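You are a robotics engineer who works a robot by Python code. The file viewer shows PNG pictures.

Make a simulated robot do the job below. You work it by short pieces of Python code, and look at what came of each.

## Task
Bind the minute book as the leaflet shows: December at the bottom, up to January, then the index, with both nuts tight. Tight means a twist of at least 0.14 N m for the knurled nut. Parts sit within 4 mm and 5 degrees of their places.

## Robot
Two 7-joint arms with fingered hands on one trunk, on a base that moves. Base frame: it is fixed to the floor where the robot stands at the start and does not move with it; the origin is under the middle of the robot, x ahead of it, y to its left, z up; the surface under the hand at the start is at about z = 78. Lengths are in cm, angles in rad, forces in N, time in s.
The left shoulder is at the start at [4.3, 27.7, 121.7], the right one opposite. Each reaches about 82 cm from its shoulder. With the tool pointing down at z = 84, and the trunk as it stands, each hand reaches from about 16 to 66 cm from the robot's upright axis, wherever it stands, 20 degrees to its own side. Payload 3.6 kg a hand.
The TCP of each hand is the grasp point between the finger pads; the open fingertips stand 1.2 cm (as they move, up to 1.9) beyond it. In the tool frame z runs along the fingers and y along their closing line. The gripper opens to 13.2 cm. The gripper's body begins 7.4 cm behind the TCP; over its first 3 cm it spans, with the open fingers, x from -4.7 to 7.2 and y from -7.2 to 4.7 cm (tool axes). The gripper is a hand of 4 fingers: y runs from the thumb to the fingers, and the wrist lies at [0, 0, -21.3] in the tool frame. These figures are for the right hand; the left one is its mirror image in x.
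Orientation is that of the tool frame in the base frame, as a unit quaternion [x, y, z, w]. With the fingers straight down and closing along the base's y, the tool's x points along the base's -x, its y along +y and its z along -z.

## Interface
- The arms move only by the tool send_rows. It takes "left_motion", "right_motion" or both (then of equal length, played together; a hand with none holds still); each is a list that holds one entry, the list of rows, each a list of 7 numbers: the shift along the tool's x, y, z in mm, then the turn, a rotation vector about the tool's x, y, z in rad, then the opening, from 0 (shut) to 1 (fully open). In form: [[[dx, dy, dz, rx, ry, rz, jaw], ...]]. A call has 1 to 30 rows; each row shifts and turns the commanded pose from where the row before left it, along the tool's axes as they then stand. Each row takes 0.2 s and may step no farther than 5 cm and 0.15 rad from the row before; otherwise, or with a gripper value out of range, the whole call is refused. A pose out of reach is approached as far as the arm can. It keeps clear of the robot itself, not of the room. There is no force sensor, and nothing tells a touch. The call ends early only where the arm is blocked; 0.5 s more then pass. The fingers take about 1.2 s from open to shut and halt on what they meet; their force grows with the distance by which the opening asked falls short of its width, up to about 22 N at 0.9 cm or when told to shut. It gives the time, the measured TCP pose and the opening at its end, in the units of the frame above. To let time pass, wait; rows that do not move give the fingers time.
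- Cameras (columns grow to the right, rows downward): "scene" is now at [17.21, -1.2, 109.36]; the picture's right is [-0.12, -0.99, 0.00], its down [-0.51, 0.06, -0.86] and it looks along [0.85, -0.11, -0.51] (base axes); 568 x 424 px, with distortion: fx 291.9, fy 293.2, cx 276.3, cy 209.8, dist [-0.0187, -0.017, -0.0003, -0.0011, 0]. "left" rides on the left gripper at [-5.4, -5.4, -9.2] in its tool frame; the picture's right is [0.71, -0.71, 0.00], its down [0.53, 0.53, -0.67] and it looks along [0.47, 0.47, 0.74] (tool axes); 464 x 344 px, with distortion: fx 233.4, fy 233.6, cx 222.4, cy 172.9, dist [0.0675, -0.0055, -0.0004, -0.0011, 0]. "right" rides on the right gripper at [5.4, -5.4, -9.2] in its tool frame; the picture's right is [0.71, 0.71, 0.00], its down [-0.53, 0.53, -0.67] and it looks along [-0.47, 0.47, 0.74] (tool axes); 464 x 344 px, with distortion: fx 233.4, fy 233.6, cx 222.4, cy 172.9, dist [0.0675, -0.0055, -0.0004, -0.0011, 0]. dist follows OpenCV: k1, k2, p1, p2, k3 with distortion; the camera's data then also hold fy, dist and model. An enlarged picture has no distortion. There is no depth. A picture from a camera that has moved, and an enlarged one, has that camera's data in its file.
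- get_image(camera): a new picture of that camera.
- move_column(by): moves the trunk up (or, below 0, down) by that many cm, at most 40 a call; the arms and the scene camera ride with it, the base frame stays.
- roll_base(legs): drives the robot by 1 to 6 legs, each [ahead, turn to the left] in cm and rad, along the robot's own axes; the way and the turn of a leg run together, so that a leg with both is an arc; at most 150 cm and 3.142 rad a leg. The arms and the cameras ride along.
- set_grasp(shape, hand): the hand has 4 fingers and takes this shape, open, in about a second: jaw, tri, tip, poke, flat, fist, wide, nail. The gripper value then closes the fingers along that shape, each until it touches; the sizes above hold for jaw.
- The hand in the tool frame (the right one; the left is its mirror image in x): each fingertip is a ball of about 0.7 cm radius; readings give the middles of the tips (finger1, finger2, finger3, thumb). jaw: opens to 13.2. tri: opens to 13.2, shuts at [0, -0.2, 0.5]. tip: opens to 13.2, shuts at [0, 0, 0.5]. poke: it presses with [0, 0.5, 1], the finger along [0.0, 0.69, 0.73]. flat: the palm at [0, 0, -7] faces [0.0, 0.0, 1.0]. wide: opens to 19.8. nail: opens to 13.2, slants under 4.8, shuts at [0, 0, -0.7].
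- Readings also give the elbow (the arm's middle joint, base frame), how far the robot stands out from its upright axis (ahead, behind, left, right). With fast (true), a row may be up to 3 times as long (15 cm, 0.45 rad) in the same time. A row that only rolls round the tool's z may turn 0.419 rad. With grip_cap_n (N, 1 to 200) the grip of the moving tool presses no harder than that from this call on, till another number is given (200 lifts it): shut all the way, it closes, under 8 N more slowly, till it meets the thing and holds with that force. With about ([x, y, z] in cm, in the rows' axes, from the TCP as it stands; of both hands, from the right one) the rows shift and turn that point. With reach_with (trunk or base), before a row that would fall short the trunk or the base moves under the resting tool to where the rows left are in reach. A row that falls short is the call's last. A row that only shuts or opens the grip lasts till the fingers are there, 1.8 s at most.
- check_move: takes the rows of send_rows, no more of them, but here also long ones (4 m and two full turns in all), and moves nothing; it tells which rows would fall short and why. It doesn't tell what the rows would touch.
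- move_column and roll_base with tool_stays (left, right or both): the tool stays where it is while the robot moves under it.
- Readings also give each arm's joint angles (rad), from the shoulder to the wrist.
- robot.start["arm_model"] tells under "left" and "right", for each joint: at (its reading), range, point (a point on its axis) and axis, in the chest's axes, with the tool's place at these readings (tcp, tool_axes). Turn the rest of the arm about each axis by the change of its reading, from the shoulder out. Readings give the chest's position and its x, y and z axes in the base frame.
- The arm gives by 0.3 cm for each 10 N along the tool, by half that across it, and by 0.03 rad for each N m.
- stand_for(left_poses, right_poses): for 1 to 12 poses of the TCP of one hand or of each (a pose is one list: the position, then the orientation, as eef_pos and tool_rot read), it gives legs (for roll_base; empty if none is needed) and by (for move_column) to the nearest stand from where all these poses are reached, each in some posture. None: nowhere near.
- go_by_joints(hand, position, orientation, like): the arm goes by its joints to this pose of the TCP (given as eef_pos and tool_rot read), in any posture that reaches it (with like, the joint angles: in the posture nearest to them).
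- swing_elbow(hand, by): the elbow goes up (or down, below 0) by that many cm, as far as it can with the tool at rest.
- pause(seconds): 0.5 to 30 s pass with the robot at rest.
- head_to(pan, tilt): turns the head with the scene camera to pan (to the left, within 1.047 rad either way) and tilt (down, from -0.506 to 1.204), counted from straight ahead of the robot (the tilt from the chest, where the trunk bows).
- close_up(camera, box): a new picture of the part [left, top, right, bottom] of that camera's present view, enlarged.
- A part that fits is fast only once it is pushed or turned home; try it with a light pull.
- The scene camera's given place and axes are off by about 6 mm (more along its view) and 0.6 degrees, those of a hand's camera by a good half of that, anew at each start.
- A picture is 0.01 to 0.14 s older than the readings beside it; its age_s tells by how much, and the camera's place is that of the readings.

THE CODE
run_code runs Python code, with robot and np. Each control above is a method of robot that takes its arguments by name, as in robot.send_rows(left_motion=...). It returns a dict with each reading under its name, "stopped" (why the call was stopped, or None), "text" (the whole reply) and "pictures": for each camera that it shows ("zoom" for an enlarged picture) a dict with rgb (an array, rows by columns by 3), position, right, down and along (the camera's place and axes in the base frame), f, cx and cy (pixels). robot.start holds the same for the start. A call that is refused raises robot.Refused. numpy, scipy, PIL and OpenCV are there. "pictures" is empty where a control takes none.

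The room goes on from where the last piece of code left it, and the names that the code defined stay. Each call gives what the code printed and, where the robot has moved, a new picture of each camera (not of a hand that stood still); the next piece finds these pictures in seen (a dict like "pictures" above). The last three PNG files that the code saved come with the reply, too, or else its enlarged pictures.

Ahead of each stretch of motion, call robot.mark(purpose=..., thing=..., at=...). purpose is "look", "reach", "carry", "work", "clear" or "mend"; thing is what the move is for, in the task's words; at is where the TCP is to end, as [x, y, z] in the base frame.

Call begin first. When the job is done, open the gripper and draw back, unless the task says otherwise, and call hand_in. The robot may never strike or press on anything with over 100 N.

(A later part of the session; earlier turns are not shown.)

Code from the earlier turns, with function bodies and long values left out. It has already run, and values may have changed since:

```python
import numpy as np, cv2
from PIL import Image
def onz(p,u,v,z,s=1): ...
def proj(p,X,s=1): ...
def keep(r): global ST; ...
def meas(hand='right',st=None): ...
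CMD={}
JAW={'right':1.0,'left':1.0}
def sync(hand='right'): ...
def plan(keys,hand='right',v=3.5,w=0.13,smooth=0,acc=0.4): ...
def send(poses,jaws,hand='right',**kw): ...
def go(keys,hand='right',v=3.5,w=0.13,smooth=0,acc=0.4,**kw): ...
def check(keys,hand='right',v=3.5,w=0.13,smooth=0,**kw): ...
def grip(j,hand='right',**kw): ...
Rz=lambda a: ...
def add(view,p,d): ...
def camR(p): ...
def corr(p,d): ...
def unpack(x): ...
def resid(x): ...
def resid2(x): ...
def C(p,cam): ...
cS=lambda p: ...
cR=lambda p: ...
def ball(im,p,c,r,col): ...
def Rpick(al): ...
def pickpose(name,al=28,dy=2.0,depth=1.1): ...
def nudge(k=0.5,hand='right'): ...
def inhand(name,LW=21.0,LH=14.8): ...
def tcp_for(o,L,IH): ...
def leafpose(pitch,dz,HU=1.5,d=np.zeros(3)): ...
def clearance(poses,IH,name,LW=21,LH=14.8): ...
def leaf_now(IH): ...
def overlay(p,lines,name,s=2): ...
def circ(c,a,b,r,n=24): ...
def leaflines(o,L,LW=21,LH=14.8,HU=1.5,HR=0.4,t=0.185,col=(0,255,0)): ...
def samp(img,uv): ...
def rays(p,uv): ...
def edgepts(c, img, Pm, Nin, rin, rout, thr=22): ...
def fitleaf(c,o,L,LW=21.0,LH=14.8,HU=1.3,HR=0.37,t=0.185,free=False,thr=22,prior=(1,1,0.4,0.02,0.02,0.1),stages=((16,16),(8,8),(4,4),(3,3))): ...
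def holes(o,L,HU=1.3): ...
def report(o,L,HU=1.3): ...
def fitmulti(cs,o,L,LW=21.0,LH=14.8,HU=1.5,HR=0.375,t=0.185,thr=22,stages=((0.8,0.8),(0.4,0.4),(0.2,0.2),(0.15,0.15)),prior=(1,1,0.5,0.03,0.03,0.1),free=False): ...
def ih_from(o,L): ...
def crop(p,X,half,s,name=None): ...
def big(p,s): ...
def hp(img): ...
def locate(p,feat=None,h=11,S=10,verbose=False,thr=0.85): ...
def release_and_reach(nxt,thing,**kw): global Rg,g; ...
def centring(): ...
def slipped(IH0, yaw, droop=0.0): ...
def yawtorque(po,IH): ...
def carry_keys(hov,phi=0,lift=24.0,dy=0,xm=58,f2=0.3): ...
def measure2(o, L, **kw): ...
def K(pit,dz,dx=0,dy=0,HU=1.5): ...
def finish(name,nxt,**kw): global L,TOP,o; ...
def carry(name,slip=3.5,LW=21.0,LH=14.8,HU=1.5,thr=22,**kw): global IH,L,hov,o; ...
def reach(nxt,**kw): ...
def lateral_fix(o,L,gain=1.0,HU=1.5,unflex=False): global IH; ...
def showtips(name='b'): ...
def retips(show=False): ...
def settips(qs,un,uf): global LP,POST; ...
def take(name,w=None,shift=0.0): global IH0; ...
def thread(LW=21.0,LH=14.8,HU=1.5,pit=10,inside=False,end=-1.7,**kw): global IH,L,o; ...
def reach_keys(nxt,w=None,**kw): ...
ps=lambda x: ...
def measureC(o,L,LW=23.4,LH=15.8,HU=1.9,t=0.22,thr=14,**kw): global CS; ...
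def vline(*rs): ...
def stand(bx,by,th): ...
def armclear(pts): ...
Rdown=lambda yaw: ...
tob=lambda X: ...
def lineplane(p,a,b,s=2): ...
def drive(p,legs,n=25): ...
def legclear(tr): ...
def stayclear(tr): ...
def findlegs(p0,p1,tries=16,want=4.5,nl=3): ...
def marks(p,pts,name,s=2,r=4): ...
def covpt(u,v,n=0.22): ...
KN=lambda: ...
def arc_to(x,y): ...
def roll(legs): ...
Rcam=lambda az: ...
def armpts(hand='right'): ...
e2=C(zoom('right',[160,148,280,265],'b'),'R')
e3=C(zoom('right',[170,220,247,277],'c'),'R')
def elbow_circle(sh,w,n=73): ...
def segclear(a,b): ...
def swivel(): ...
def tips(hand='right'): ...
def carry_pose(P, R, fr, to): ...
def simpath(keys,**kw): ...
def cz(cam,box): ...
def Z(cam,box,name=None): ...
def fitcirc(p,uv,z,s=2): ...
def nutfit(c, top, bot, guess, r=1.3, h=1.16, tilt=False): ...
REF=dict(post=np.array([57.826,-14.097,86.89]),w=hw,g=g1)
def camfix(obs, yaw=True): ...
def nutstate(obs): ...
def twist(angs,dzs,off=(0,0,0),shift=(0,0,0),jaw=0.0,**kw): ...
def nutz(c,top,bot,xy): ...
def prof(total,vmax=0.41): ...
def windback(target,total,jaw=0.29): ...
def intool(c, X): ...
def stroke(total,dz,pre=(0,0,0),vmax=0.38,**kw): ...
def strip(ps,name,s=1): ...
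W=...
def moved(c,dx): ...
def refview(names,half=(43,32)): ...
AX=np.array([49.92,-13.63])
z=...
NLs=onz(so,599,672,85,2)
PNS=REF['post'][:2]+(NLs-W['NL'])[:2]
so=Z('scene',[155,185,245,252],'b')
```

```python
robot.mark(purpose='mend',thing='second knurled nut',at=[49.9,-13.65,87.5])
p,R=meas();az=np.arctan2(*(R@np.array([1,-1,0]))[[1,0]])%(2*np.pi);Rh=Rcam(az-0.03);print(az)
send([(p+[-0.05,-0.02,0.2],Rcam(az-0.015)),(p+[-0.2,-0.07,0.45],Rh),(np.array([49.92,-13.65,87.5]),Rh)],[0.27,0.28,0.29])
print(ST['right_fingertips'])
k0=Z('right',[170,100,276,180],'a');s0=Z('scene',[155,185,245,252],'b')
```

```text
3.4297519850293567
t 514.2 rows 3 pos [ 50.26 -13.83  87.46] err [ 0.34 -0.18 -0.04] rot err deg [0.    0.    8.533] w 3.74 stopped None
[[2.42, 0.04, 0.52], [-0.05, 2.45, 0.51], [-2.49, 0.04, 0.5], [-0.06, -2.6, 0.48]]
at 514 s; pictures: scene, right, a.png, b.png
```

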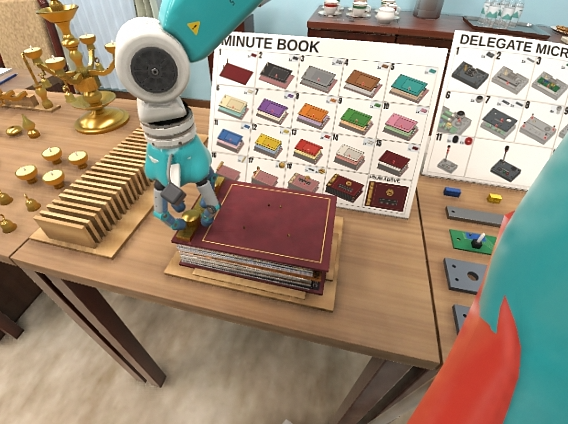

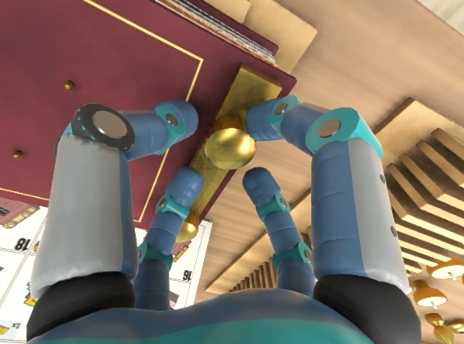

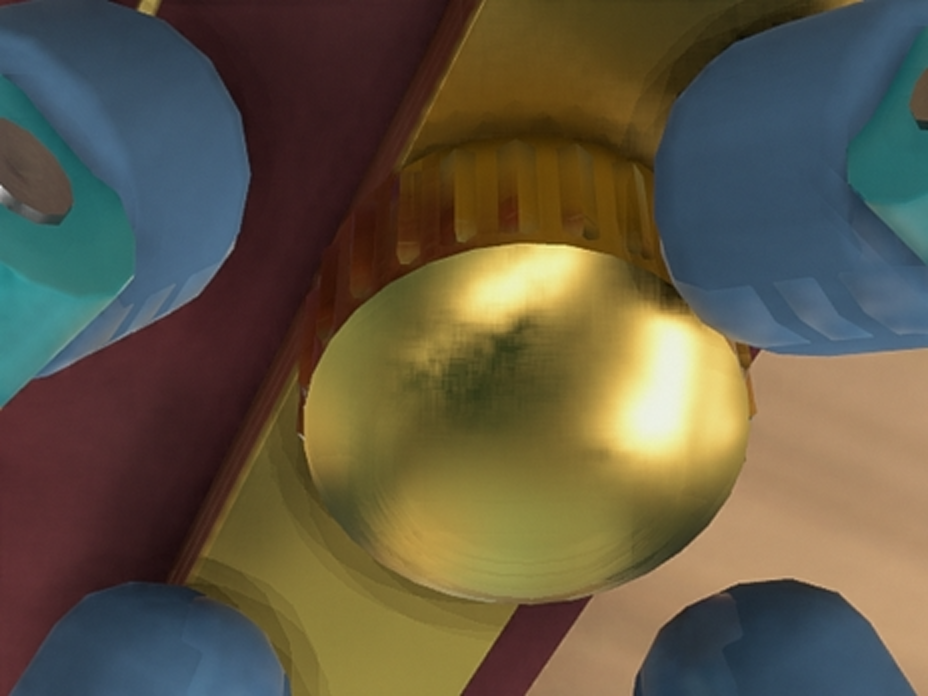

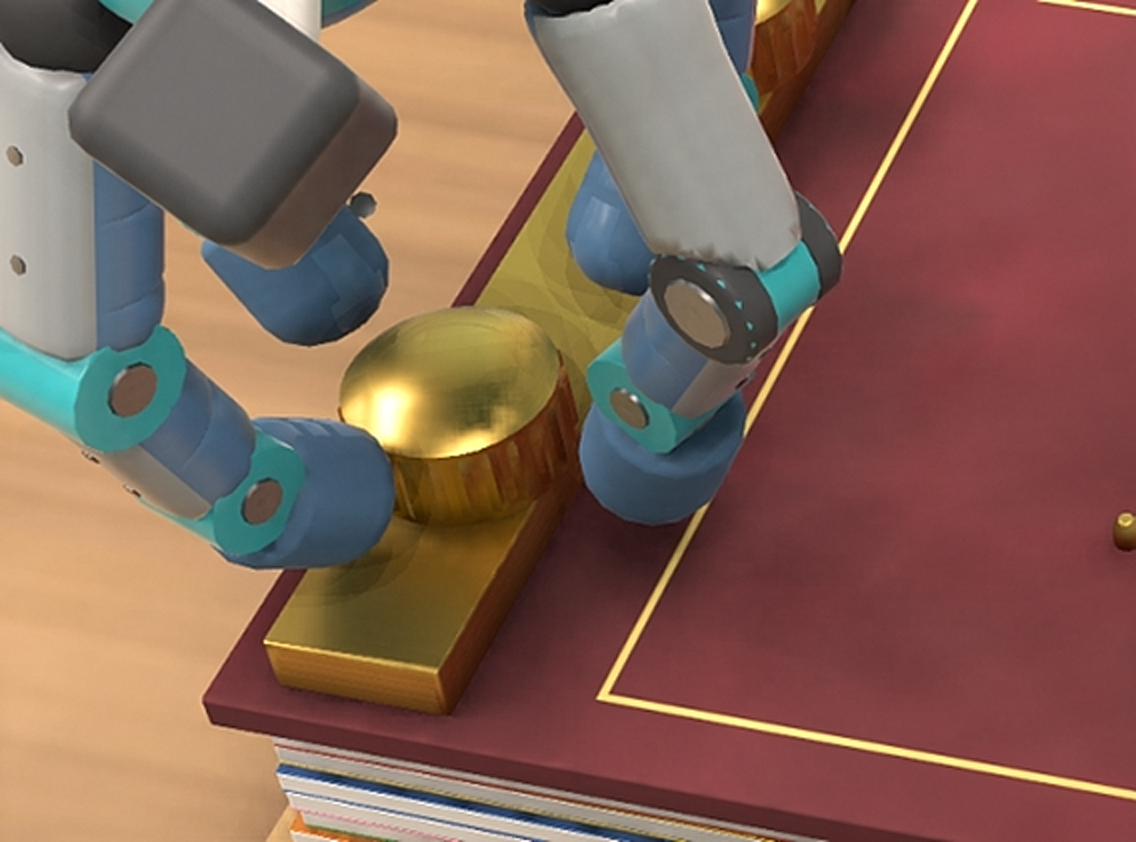

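```python
sync('right');p,R=meas()
top=[(540,242),(420,266),(640,270),(304,425),(750,425),(335,335),(520,604),(380,560),(680,548)];bot=[(520,137),(430,152),(610,148)]
x,f=nutfit(k0,top,bot,p);t=intool(k0,x)+[-0.02,0.10,0];print(x,f,t,R@t,ST['right_joint angles'])
NLs=onz(s0,605,695,85,2);PNS=REF['post'][:2]+(NLs-W['NL'])[:2]
print(NLs,np.array(nutz(s0,[(430,459),(400,457),(490,446)],[(455,527),(500,518)],PNS)))
```

```text
[ 49.864 -13.653  87.128] [ 0.003  0.002 -0.024 -0.002  0.01  -0.003  0.009 -0.009 -0.01  -0.011  0.014  0.013] [0.372 0.095 0.551] [-0.311  0.226 -0.551] [1.328, 0.684, -1.826, 1.548, -1.684, 0.946, -2.192]
[ 46.967 -16.319  85.   ] [85.863 85.833 85.901 85.868 85.89 ]
at 514 s; pictures: none, as the robot has not moved
```

```python
robot.mark(purpose='work',thing='second knurled nut',at=[49.9,-13.62,87.2])
az=np.arctan2(*(R@np.array([1,-1,0]))[[1,0]])%(2*np.pi);Rh=Rcam(az)
T=p+[-0.33,0.22,-0.27]
send([(p+[-0.2,0.13,-0.1],Rh),(T,Rh),(T,Rh)],[0.29,0.29,0.0],grip_cap_n=200)
print(ST['right_fingertips'],ST['right_joint angles'][6])
k1=Z('right',[190,110,256,160])
r=twist(prof(1.178,0.22),[0.003]*20)
k2=Z('right',[190,110,256,160])
strip([k1,k2],'a');s1=Z('scene',[155,185,245,252],'b')
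```

```text
t 516.5 rows 3 pos [ 49.62 -13.53  87.11] err [-0.31  0.08 -0.08] rot err deg [-0.113  0.022  0.   ] w 2.04 stopped None
[[1.43, 0.04, 0.46], [0.02, 1.71, 0.54], [-1.92, -0.07, 0.59], [-0.01, -1.56, 0.52]] -2.183
t 518.4 rows 7 pos [ 49.69 -13.43  86.99] err [-0.24   0.18  -0.179] rot err deg [0.    0.    0.305] w 1.98 stopped None
q7 -1.018 tips [[1.21, 0.02, 0.36], [-0.03, 1.8, 0.52], [-1.77, 0.06, 0.57], [0.05, -1.34, 0.36]] centre [-0.28  0.23]
at 518 s; pictures: scene, right, a.png, b.png
```

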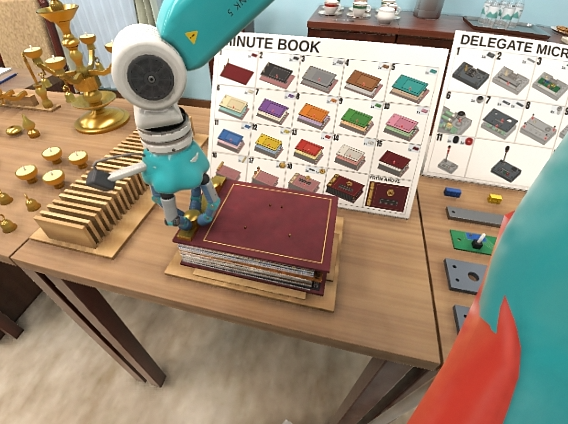

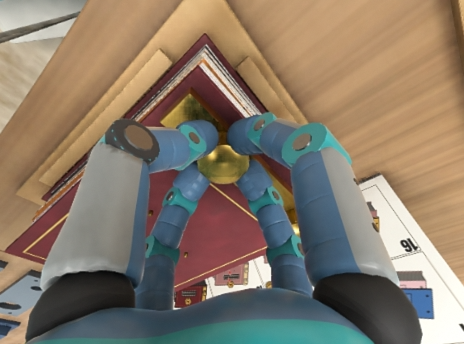

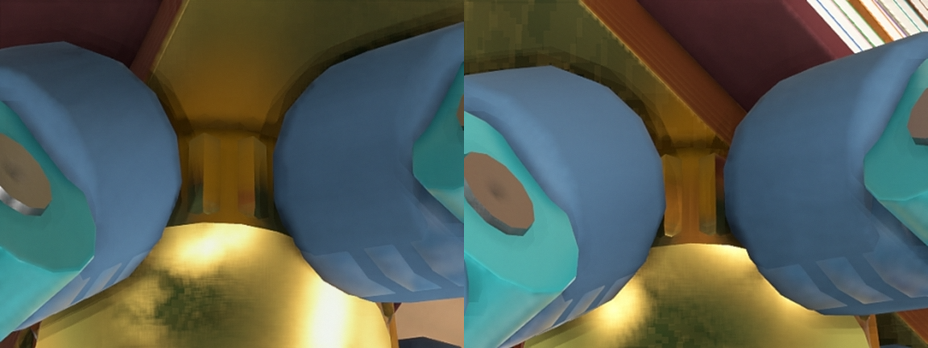

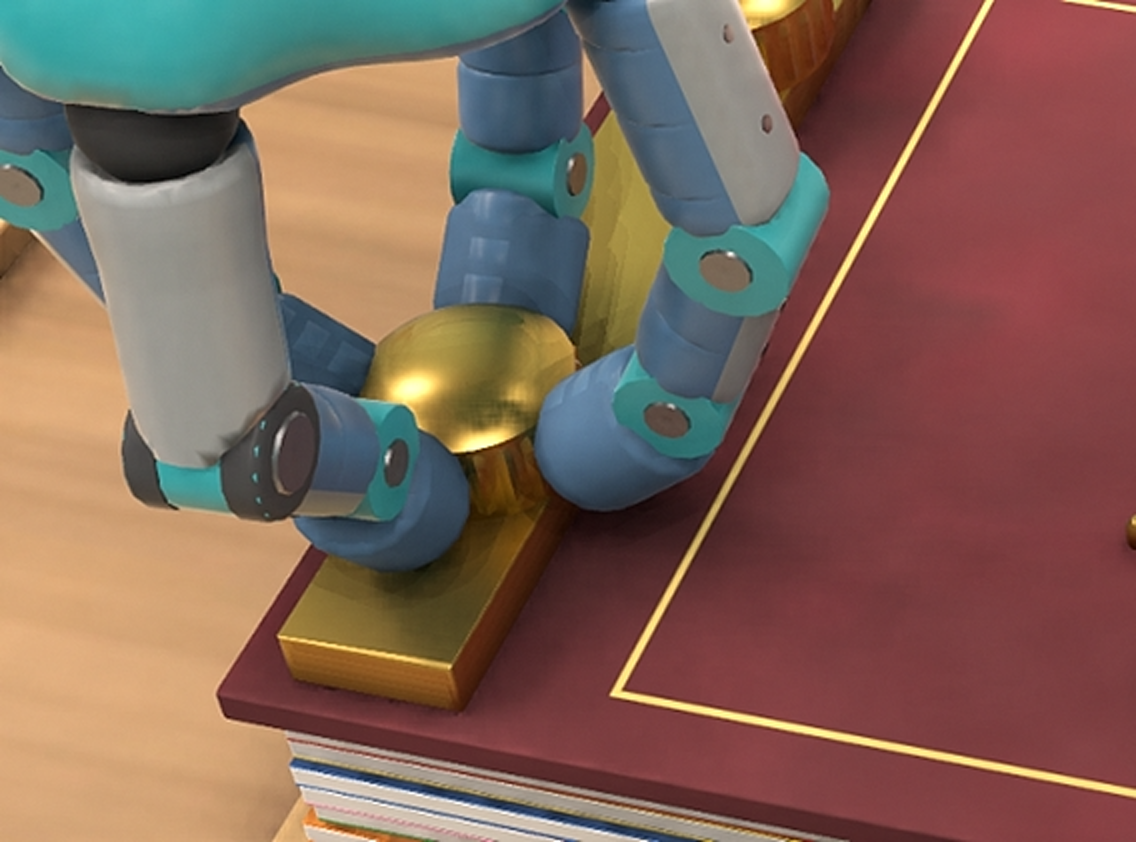

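```python
p,R=meas();sh_=R@np.array([-0.28,0.23,0])*0.7;print(sh_)
r=twist(prof(1.178,0.22),[0.003]*20,shift=(sh_[0],sh_[1],0))
k3=Z('right',[190,110,256,160],'a')
s2=Z('scene',[155,185,245,252],'b');Image.fromarray(big(k2,2)).save('c.png')
```

```text
[ 0.165 -0.193  0.   ]
t 520.3 rows 7 pos [ 50.36 -13.65  87.04] err [ 0.265  0.153 -0.108] rot err deg [ 0.023 -0.112  0.206] w 1.99 stopped None
q7 0.145 tips [[1.2, 0.0, 0.41], [0.01, 1.26, 0.29], [-1.67, 0.0, 0.46], [-0.01, -1.73, 0.53]] centre [-0.235 -0.235]
at 520 s; pictures: scene, right, a.png, b.png, c.png
```

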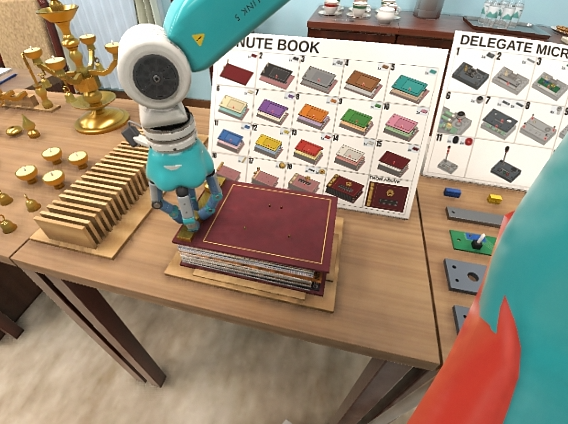

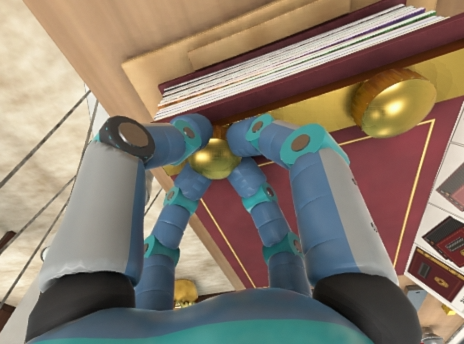

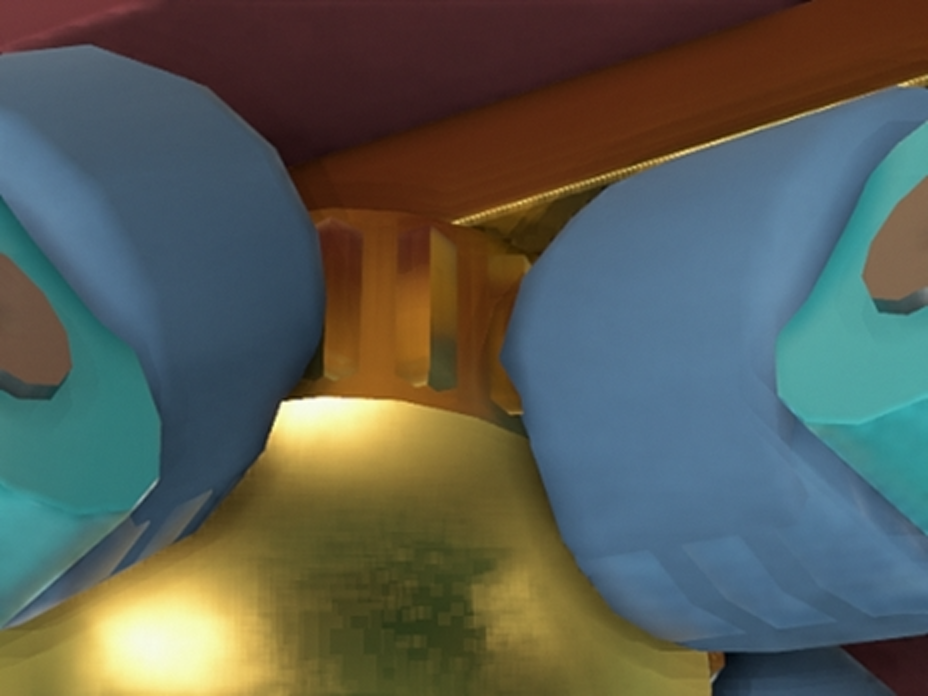

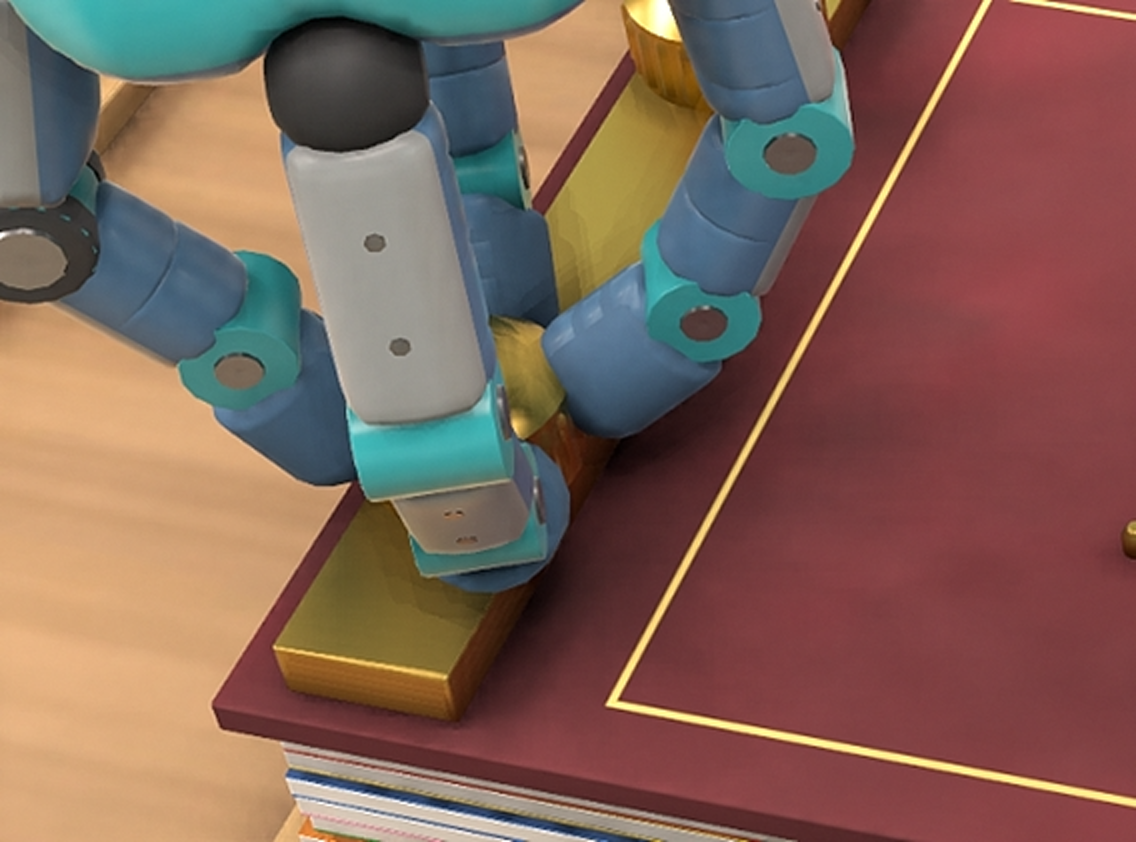

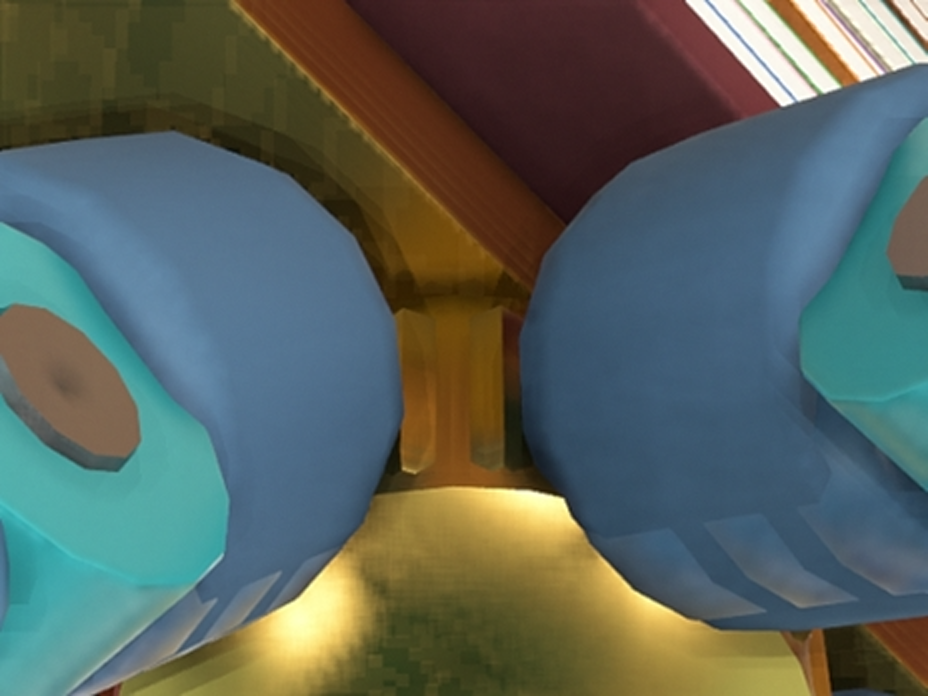

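```python
robot.mark(purpose='clear',thing='second knurled nut',at=[50.0,-13.7,89.8])
c,R=CMD['right']
send([(c+[0,0,0.25],R)],[0.33])
robot.mark(purpose='reach',thing='first knurled nut',at=[57.9,-14.2,87.3])
Rh=Rcam(1.45)
go([([50.0,-13.7,90.0],R,0.33),([57.9,-14.2,90.0],Rh,0.33),([57.9,-14.2,87.9],Rh,0.33)],v=2.2,smooth=1.2)
k0=Z('right',[160,80,286,175],'a');s0=Z('scene',[155,160,275,250],'b')
```

```text
t 521.0 rows 1 pos [ 50.07 -13.77  87.49] err [-0.025  0.033  0.092] rot err deg [ 0.046 -0.224 -0.154] w 2.43 stopped None
t 523.0 rows 7 pos [ 57.7  -14.3   88.03] err [-0.2  -0.1   0.13] rot err deg [-0.146  0.071 -0.267] w 4.53 stopped None
at 523 s; pictures: scene, right, a.png, b.png
```

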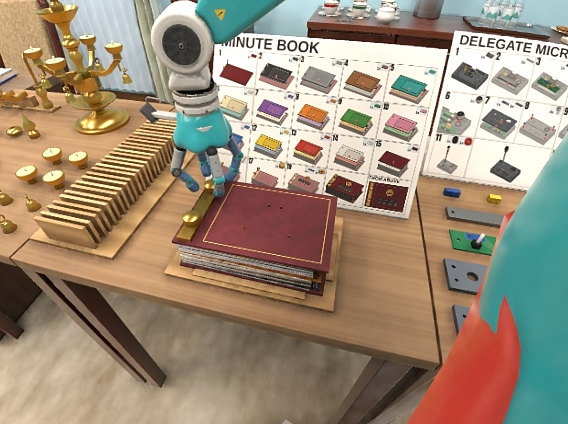

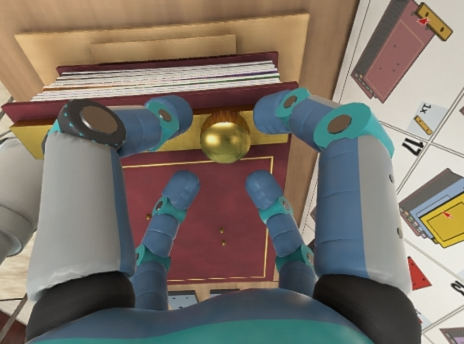

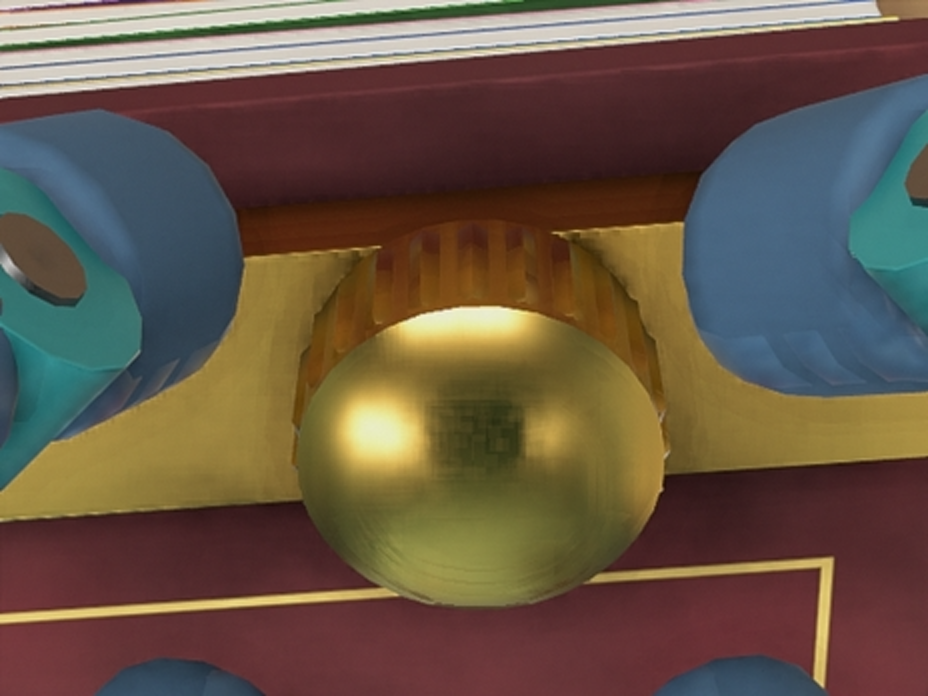

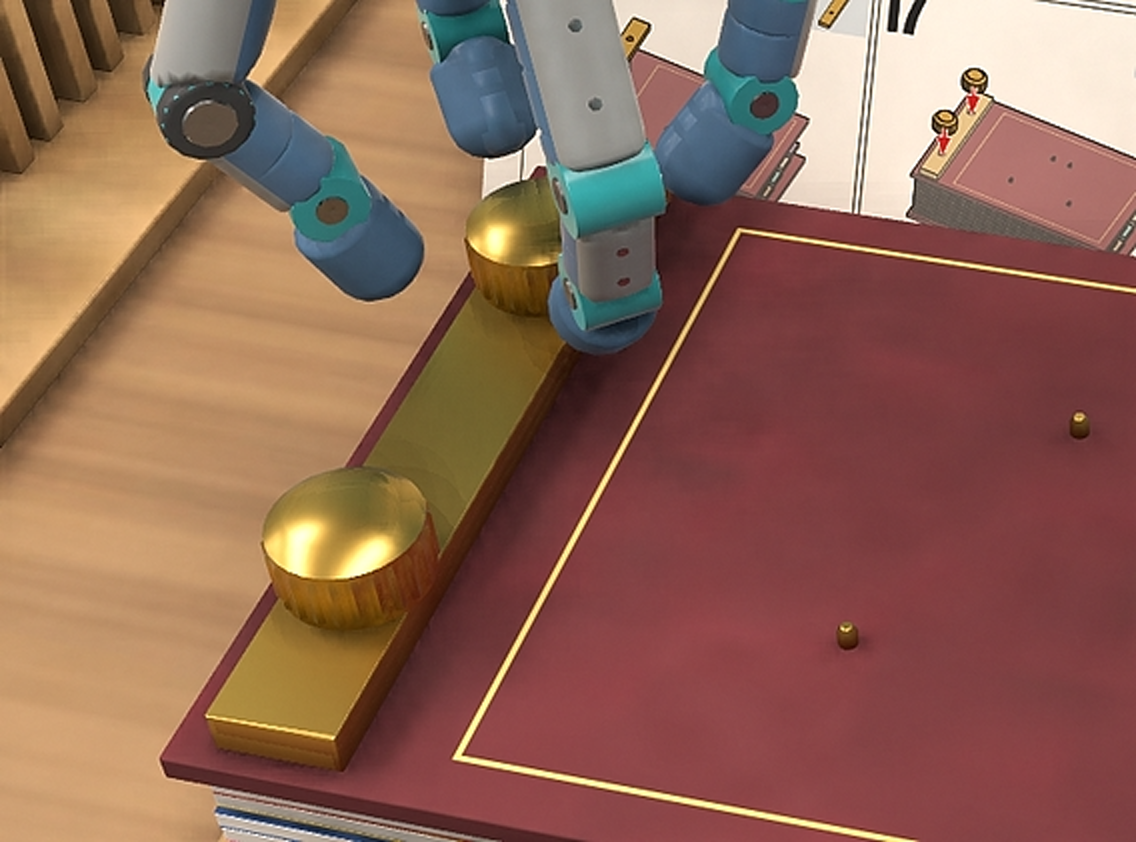

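```python
p,R=meas()
top=[(480,306),(390,327),(570,328),(298,460),(663,455),(320,388),(640,385),(485,607),(360,570),(610,568)];bot=[(480,219),(410,230),(545,231)]
x,f=nutfit(k0,top,bot,p);t=intool(k0,x)+[-0.02,0.10,0];print(x,f,t,R@t)
nudge(0.4)
T=p+R@t+[0,0,0.22];print(T)
go([(T,Rh,0.27)],v=0.5)
robot.mark(purpose='work',thing='first knurled nut',at=[float(a) for a in T])
k0=Z('right',[190,110,256,160])
grip(0.0,grip_cap_n=200);print(ST['right_fingertips'],ST['right_joint angles'][6])
k1=Z('right',[190,110,256,160],'a')
r=twist(prof(0.654,0.2),[0.003]*20)
k2=Z('right',[190,110,256,160],'b')
```

```text
[ 57.804 -14.091  86.993] [ 0.    -0.003 -0.023 -0.001 -0.007 -0.007 -0.014 -0.014 -0.012  0.03   0.01   0.023 -0.001] [ 0.235 -0.111  1.02 ] [ 0.116  0.229 -1.021]
[ 57.816 -14.071  87.229]
t 524.1 rows 3 pos [ 57.75 -14.12  87.26] err [-0.066 -0.049  0.031] rot err deg [-0.146  0.071 -0.267] w 3.3 stopped None
t 525.9 rows 1 pos [ 57.77 -14.06  87.18] err [-0.046  0.011 -0.049] rot err deg [-0.037  0.108 -0.267] w 1.95 stopped None
[[1.7, -0.02, 0.4], [-0.03, 1.57, 0.47], [-1.48, 0.05, 0.41], [-0.03, -1.62, 0.49]] -0.374
t 527.4 rows 5 pos [ 57.56 -13.61  87.37] err [-0.256  0.461  0.156] rot err deg [-0.115  0.114  0.538] w 1.95 stopped None
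q7 0.272 tips [[1.94, -0.04, 0.5], [0.04, 1.9, 0.62], [-1.25, 0.02, 0.34], [0.0, -1.2, 0.23]] centre [0.345 0.35 ]
at 527 s; pictures: scene, right, a.png, b.png
```

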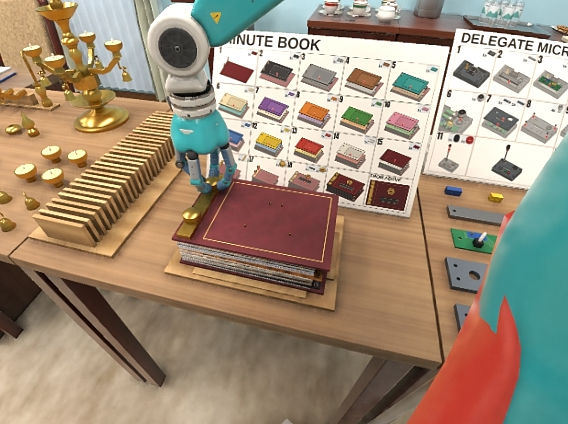

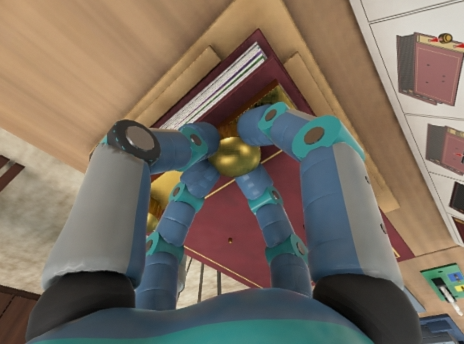

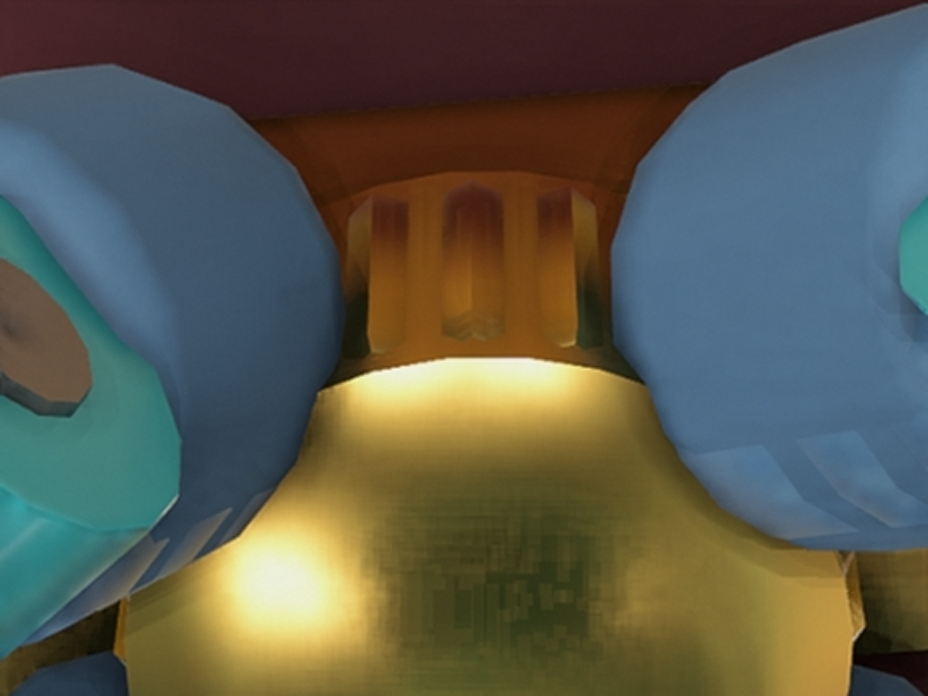

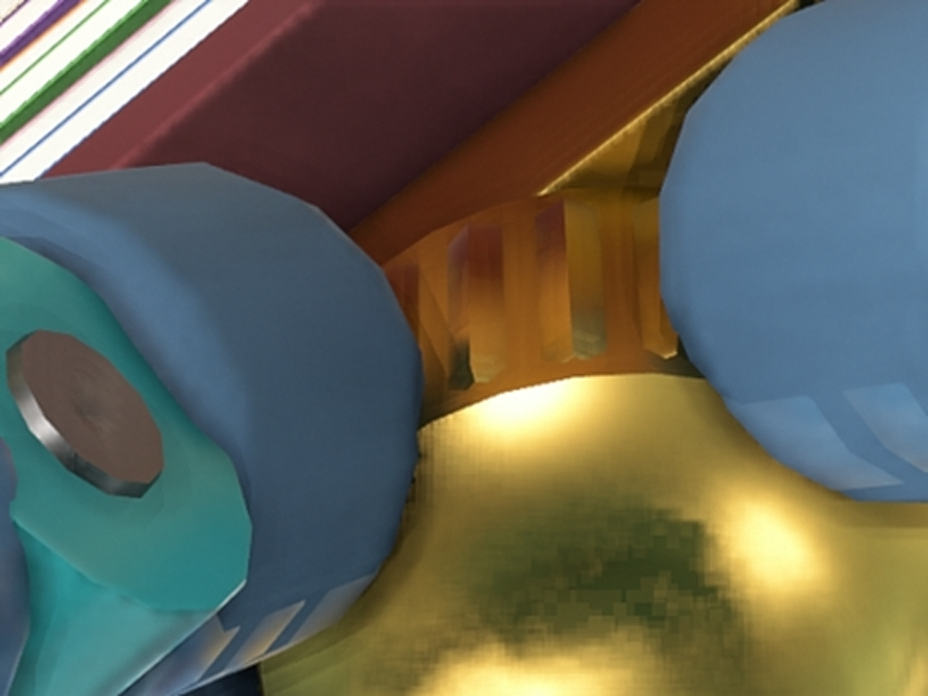

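```python
robot.mark(purpose='clear',thing='first knurled nut',at=[57.8,-14.1,93])
c,R=CMD['right']
grip(0.36)
go([(c+[0,0,6],R,0.42)],v=2.5)
sw=Z('scene',[150,150,360,306],'a');hw=Z('right',[0,0,464,344],'b')
print(ST['text'])
```

```text
t 529.4 rows 1 pos [ 57.8  -14.03  87.32] err [-0.016  0.041  0.106] rot err deg [-0.229 -0.001 -0.034] w 4.73 stopped None
t 530.8 rows 5 pos [ 57.78 -13.93  93.16] err [-0.036  0.141 -0.054] rot err deg [-0.115 -0.001 -0.034] w 5.43 stopped None
t: 530.8
left_eef_pos: [23.21, 4.84, 118.36]
left_tool_rot: [-0.463, 0.886, -0.001, -0.001]
left_width: 13.2
left_shape: jaw
left_fingertips: [[-7.27, 0.01, 0.46], [-0.08, 7.36, 0.53], [7.37, -0.05, 0.57], [0.03, -7.27, 0.58]]
left_joint angles: [1.504, 0.805, -1.08, 1.728, -1.452, 1.751, -0.325]
left_elbow: [-4.67, 10.18, 134.76]
right_eef_pos: [57.78, -13.93, 93.16]
right_tool_rot: [1.0, 0.005, 0.0, 0.001]
right_width: 5.43
right_shape: jaw
right_fingertips: [[3.4, -0.05, 0.53], [-0.03, 3.45, 0.57], [-3.31, 0.01, 0.52], [-0.05, -3.35, 0.49]]
right_joint angles: [1.318, 0.86, -1.658, 1.518, -1.597, 1.096, 0.312]
right_elbow: [62.94, -39.02, 128.11]
right joints allow a turn about the tool's z of: [2.618, -3.316]
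trunk travel left (down, up): [-57.3, 10.3]
robot x, y, heading: [9.38, -39.58, 0.964]
stands out: [59.2, 26.0, 46.6, 51.1]
chest position: [9.71, -39.65, 129.27]
chest axes: [[0.5711, 0.8209, -0.0037], [-0.8209, 0.5711, 0.0001], [0.0021, 0.003, 1.0]]
head pan, tilt: [-0.78, 0.752]
at 531 s; pictures: scene, right, a.png, b.png
```

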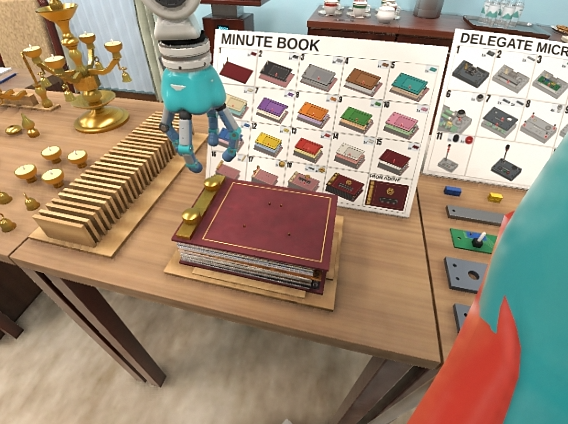

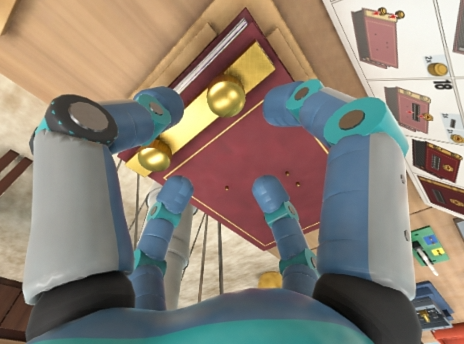

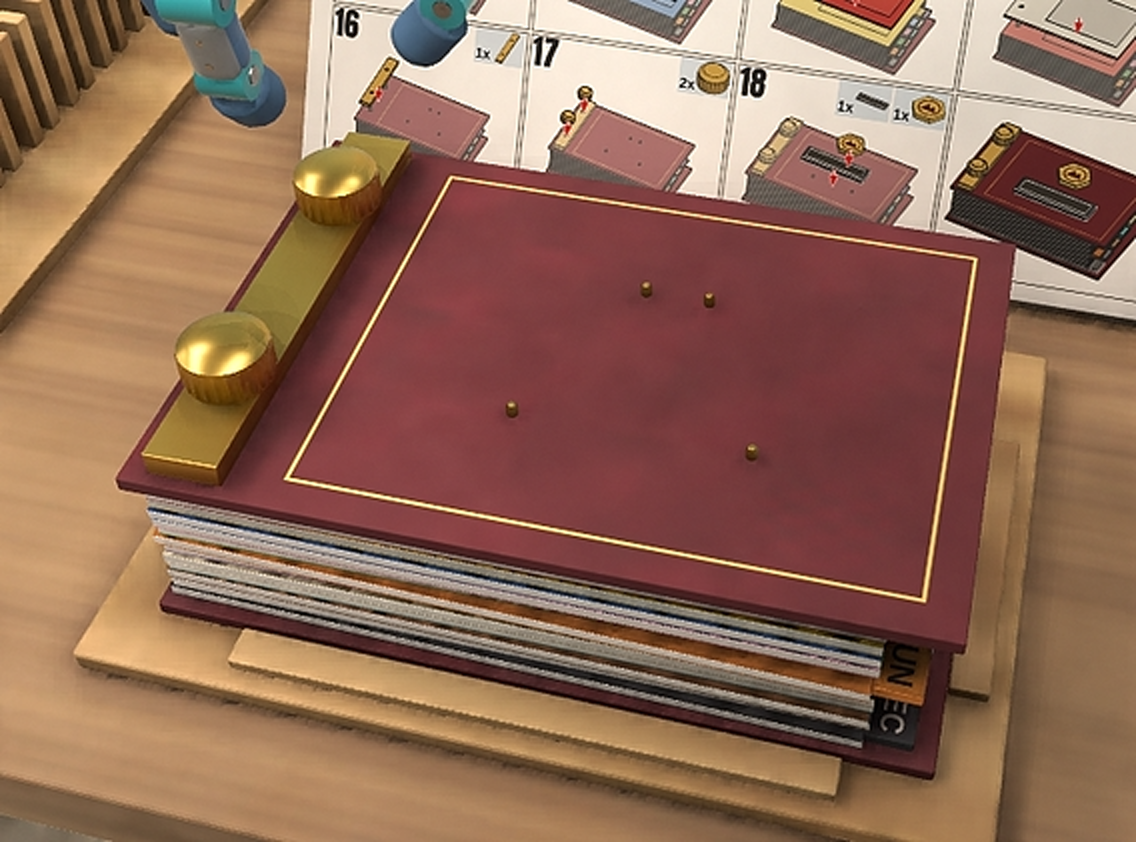

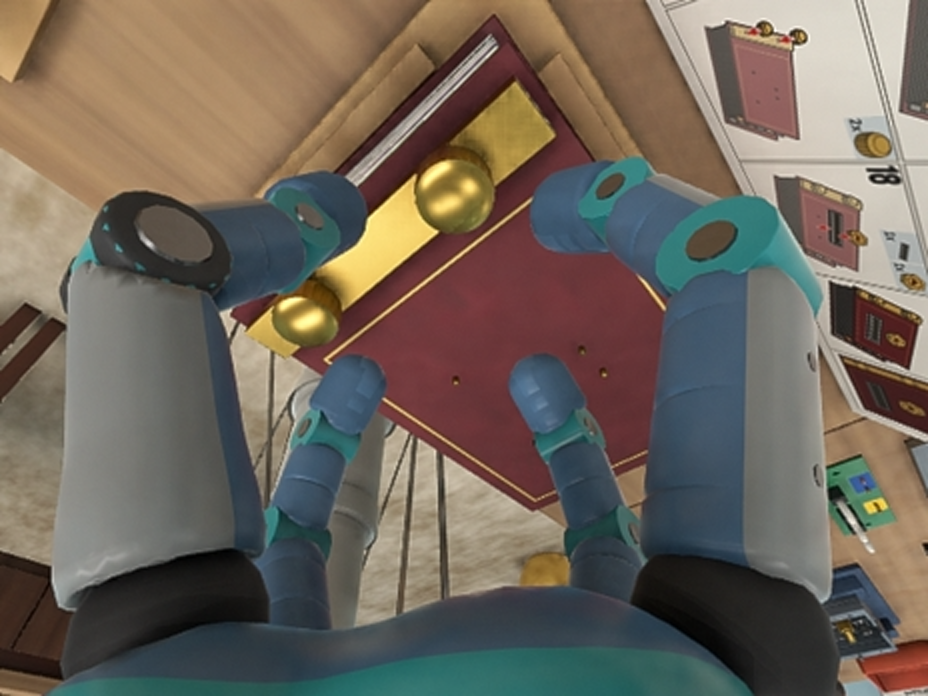

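```python
sa=Z('scene',[195,180,305,262],'a');sb=Z('scene',[245,180,355,275],'b');sc=Z('scene',[340,165,435,236],'c')
```

```text
at 531 s; pictures: a.png, b.png, c.png
```

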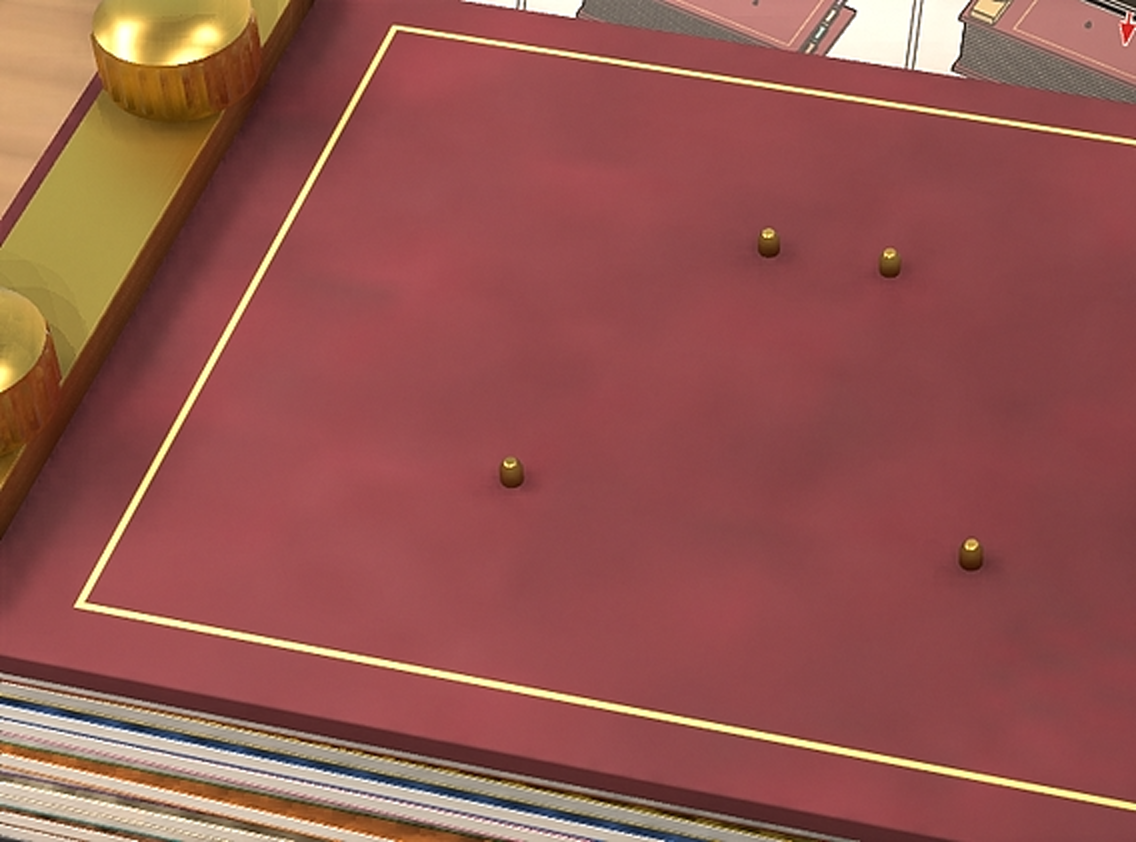

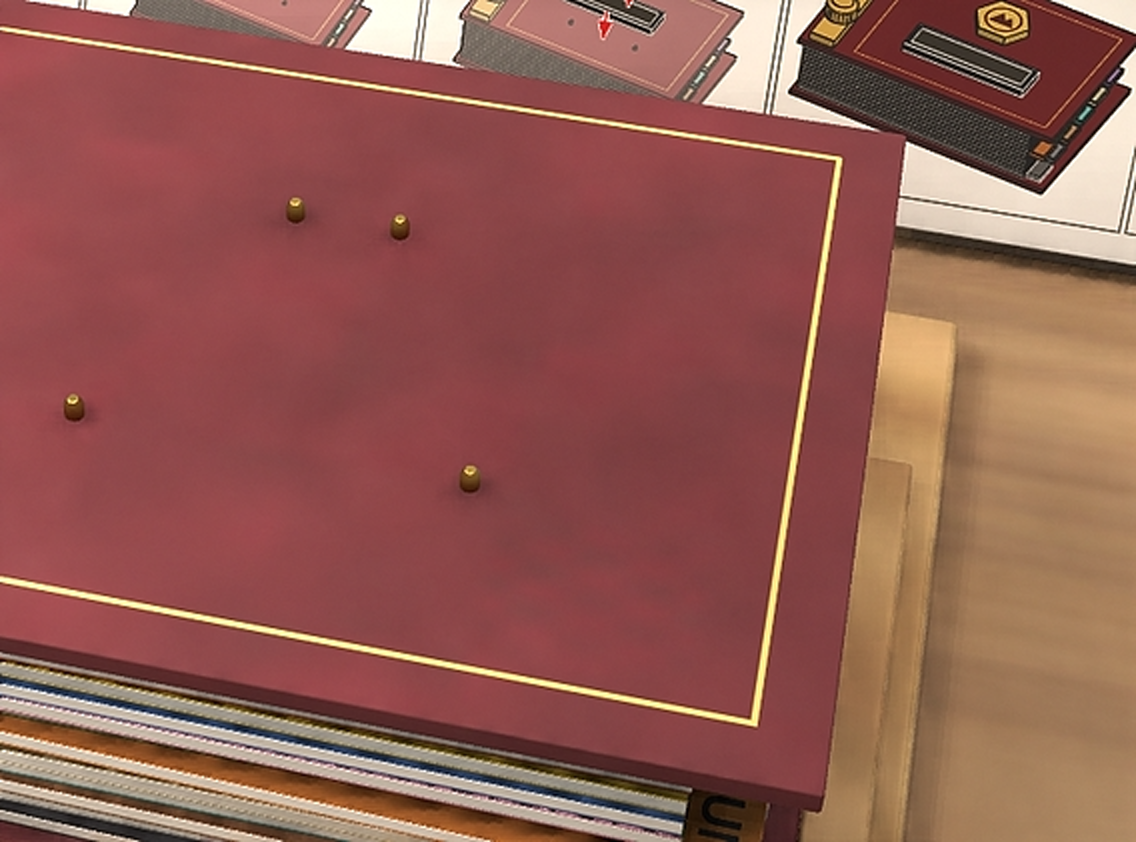

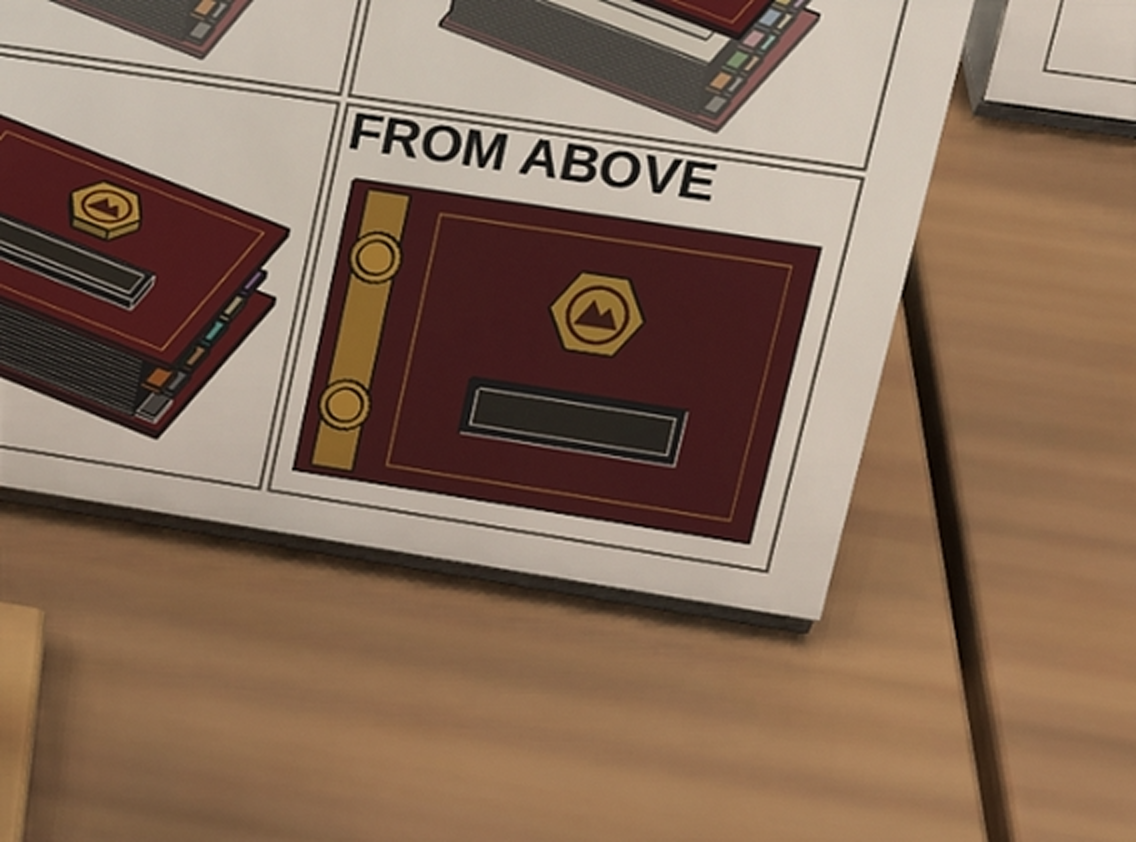

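```python
W=dict(NL=onz(sa,81,604,85,2),FL=onz(sa,395,29,85,2),NR=onz(sb,755,722,85,2),FR=onz(sb,839,159,85,2),
       L1=onz(sa,510,463,85.4,2),L2=onz(sa,971,544,85.4,2),E1=onz(sa,768,233,85.4,2),E2=onz(sa,890,253,85.4,2))
for k,v in W.items():print(k,v)
src=np.float32([[389,464],[441,215],[791,267],[732,521]]);dst=np.float32([W[k][:2] for k in ['NL','FL','FR','NR']])
H=cv2.getPerspectiveTransform(src,dst)
tf=lambda P:cv2.perspectiveTransform(np.float32([P]),H)[0]
lab=tf([[469,376],[688,411],[676,467],[459,432]]);print('label',lab,lab.mean(0),'pins mid',(W['L1']+W['L2'])/2)
emb=tf([[549,308],[581,272],[627,278],[644,322],[612,358],[565,351]]);print('emblem',emb.mean(0),'pins mid',(W['E1']+W['E2'])/2)
def topview(c,cen,z,half,n=420):
    g=np.linspace(half,-half,n);X=np.stack(np.meshgrid(g,g,indexing='ij'),-1)
    P=np.c_[X.reshape(-1,2)+cen[:2],np.full(n*n,z)]
    return samp(c['rgb'].astype(float),proj(c,P)).reshape(n,n,3).clip(0,255).astype(np.uint8)
A=topview(e3,np.array([90.45,-40.87]),78.95,3.0)
n=420;g=np.linspace(3,-3,n);X=np.stack(np.meshgrid(g,g,indexing='ij'),-1).reshape(-1,2)+emb.mean(0)
uv=cv2.perspectiveTransform(np.float32([X]),np.linalg.inv(H))[0];B=samp(sc['rgb'].astype(float),(uv+0.5)/2-0.5).reshape(n,n,3).astype(np.uint8)
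Image.fromarray(np.concatenate([A,B],1)).save('a.png')
Image.fromarray(topview(e2,np.array([93.6,-24.25]),78.95,7.0,600)).save('b.png')
```

```text
NL [ 47.055 -16.335  85.   ]
FL [ 60.636 -16.883  85.   ]
NR [ 46.321 -33.875  85.   ]
FR [ 59.928 -34.418  85.   ]
L1 [ 50.568 -21.763  85.4  ]
L2 [ 50.298 -28.738  85.4  ]
E1 [ 56.274 -24.483  85.4  ]
E2 [ 56.187 -26.492  85.4  ]
label [[ 52.299 -19.631]
 [ 51.834 -30.746]
 [ 48.807 -30.661]
 [ 49.245 -19.604]] [ 50.546 -25.161] pins mid [ 50.433 -25.251  85.4  ]
emblem [ 56.31  -25.418] pins mid [ 56.231 -25.487  85.4  ]
at 531 s; pictures: a.png, b.png
```

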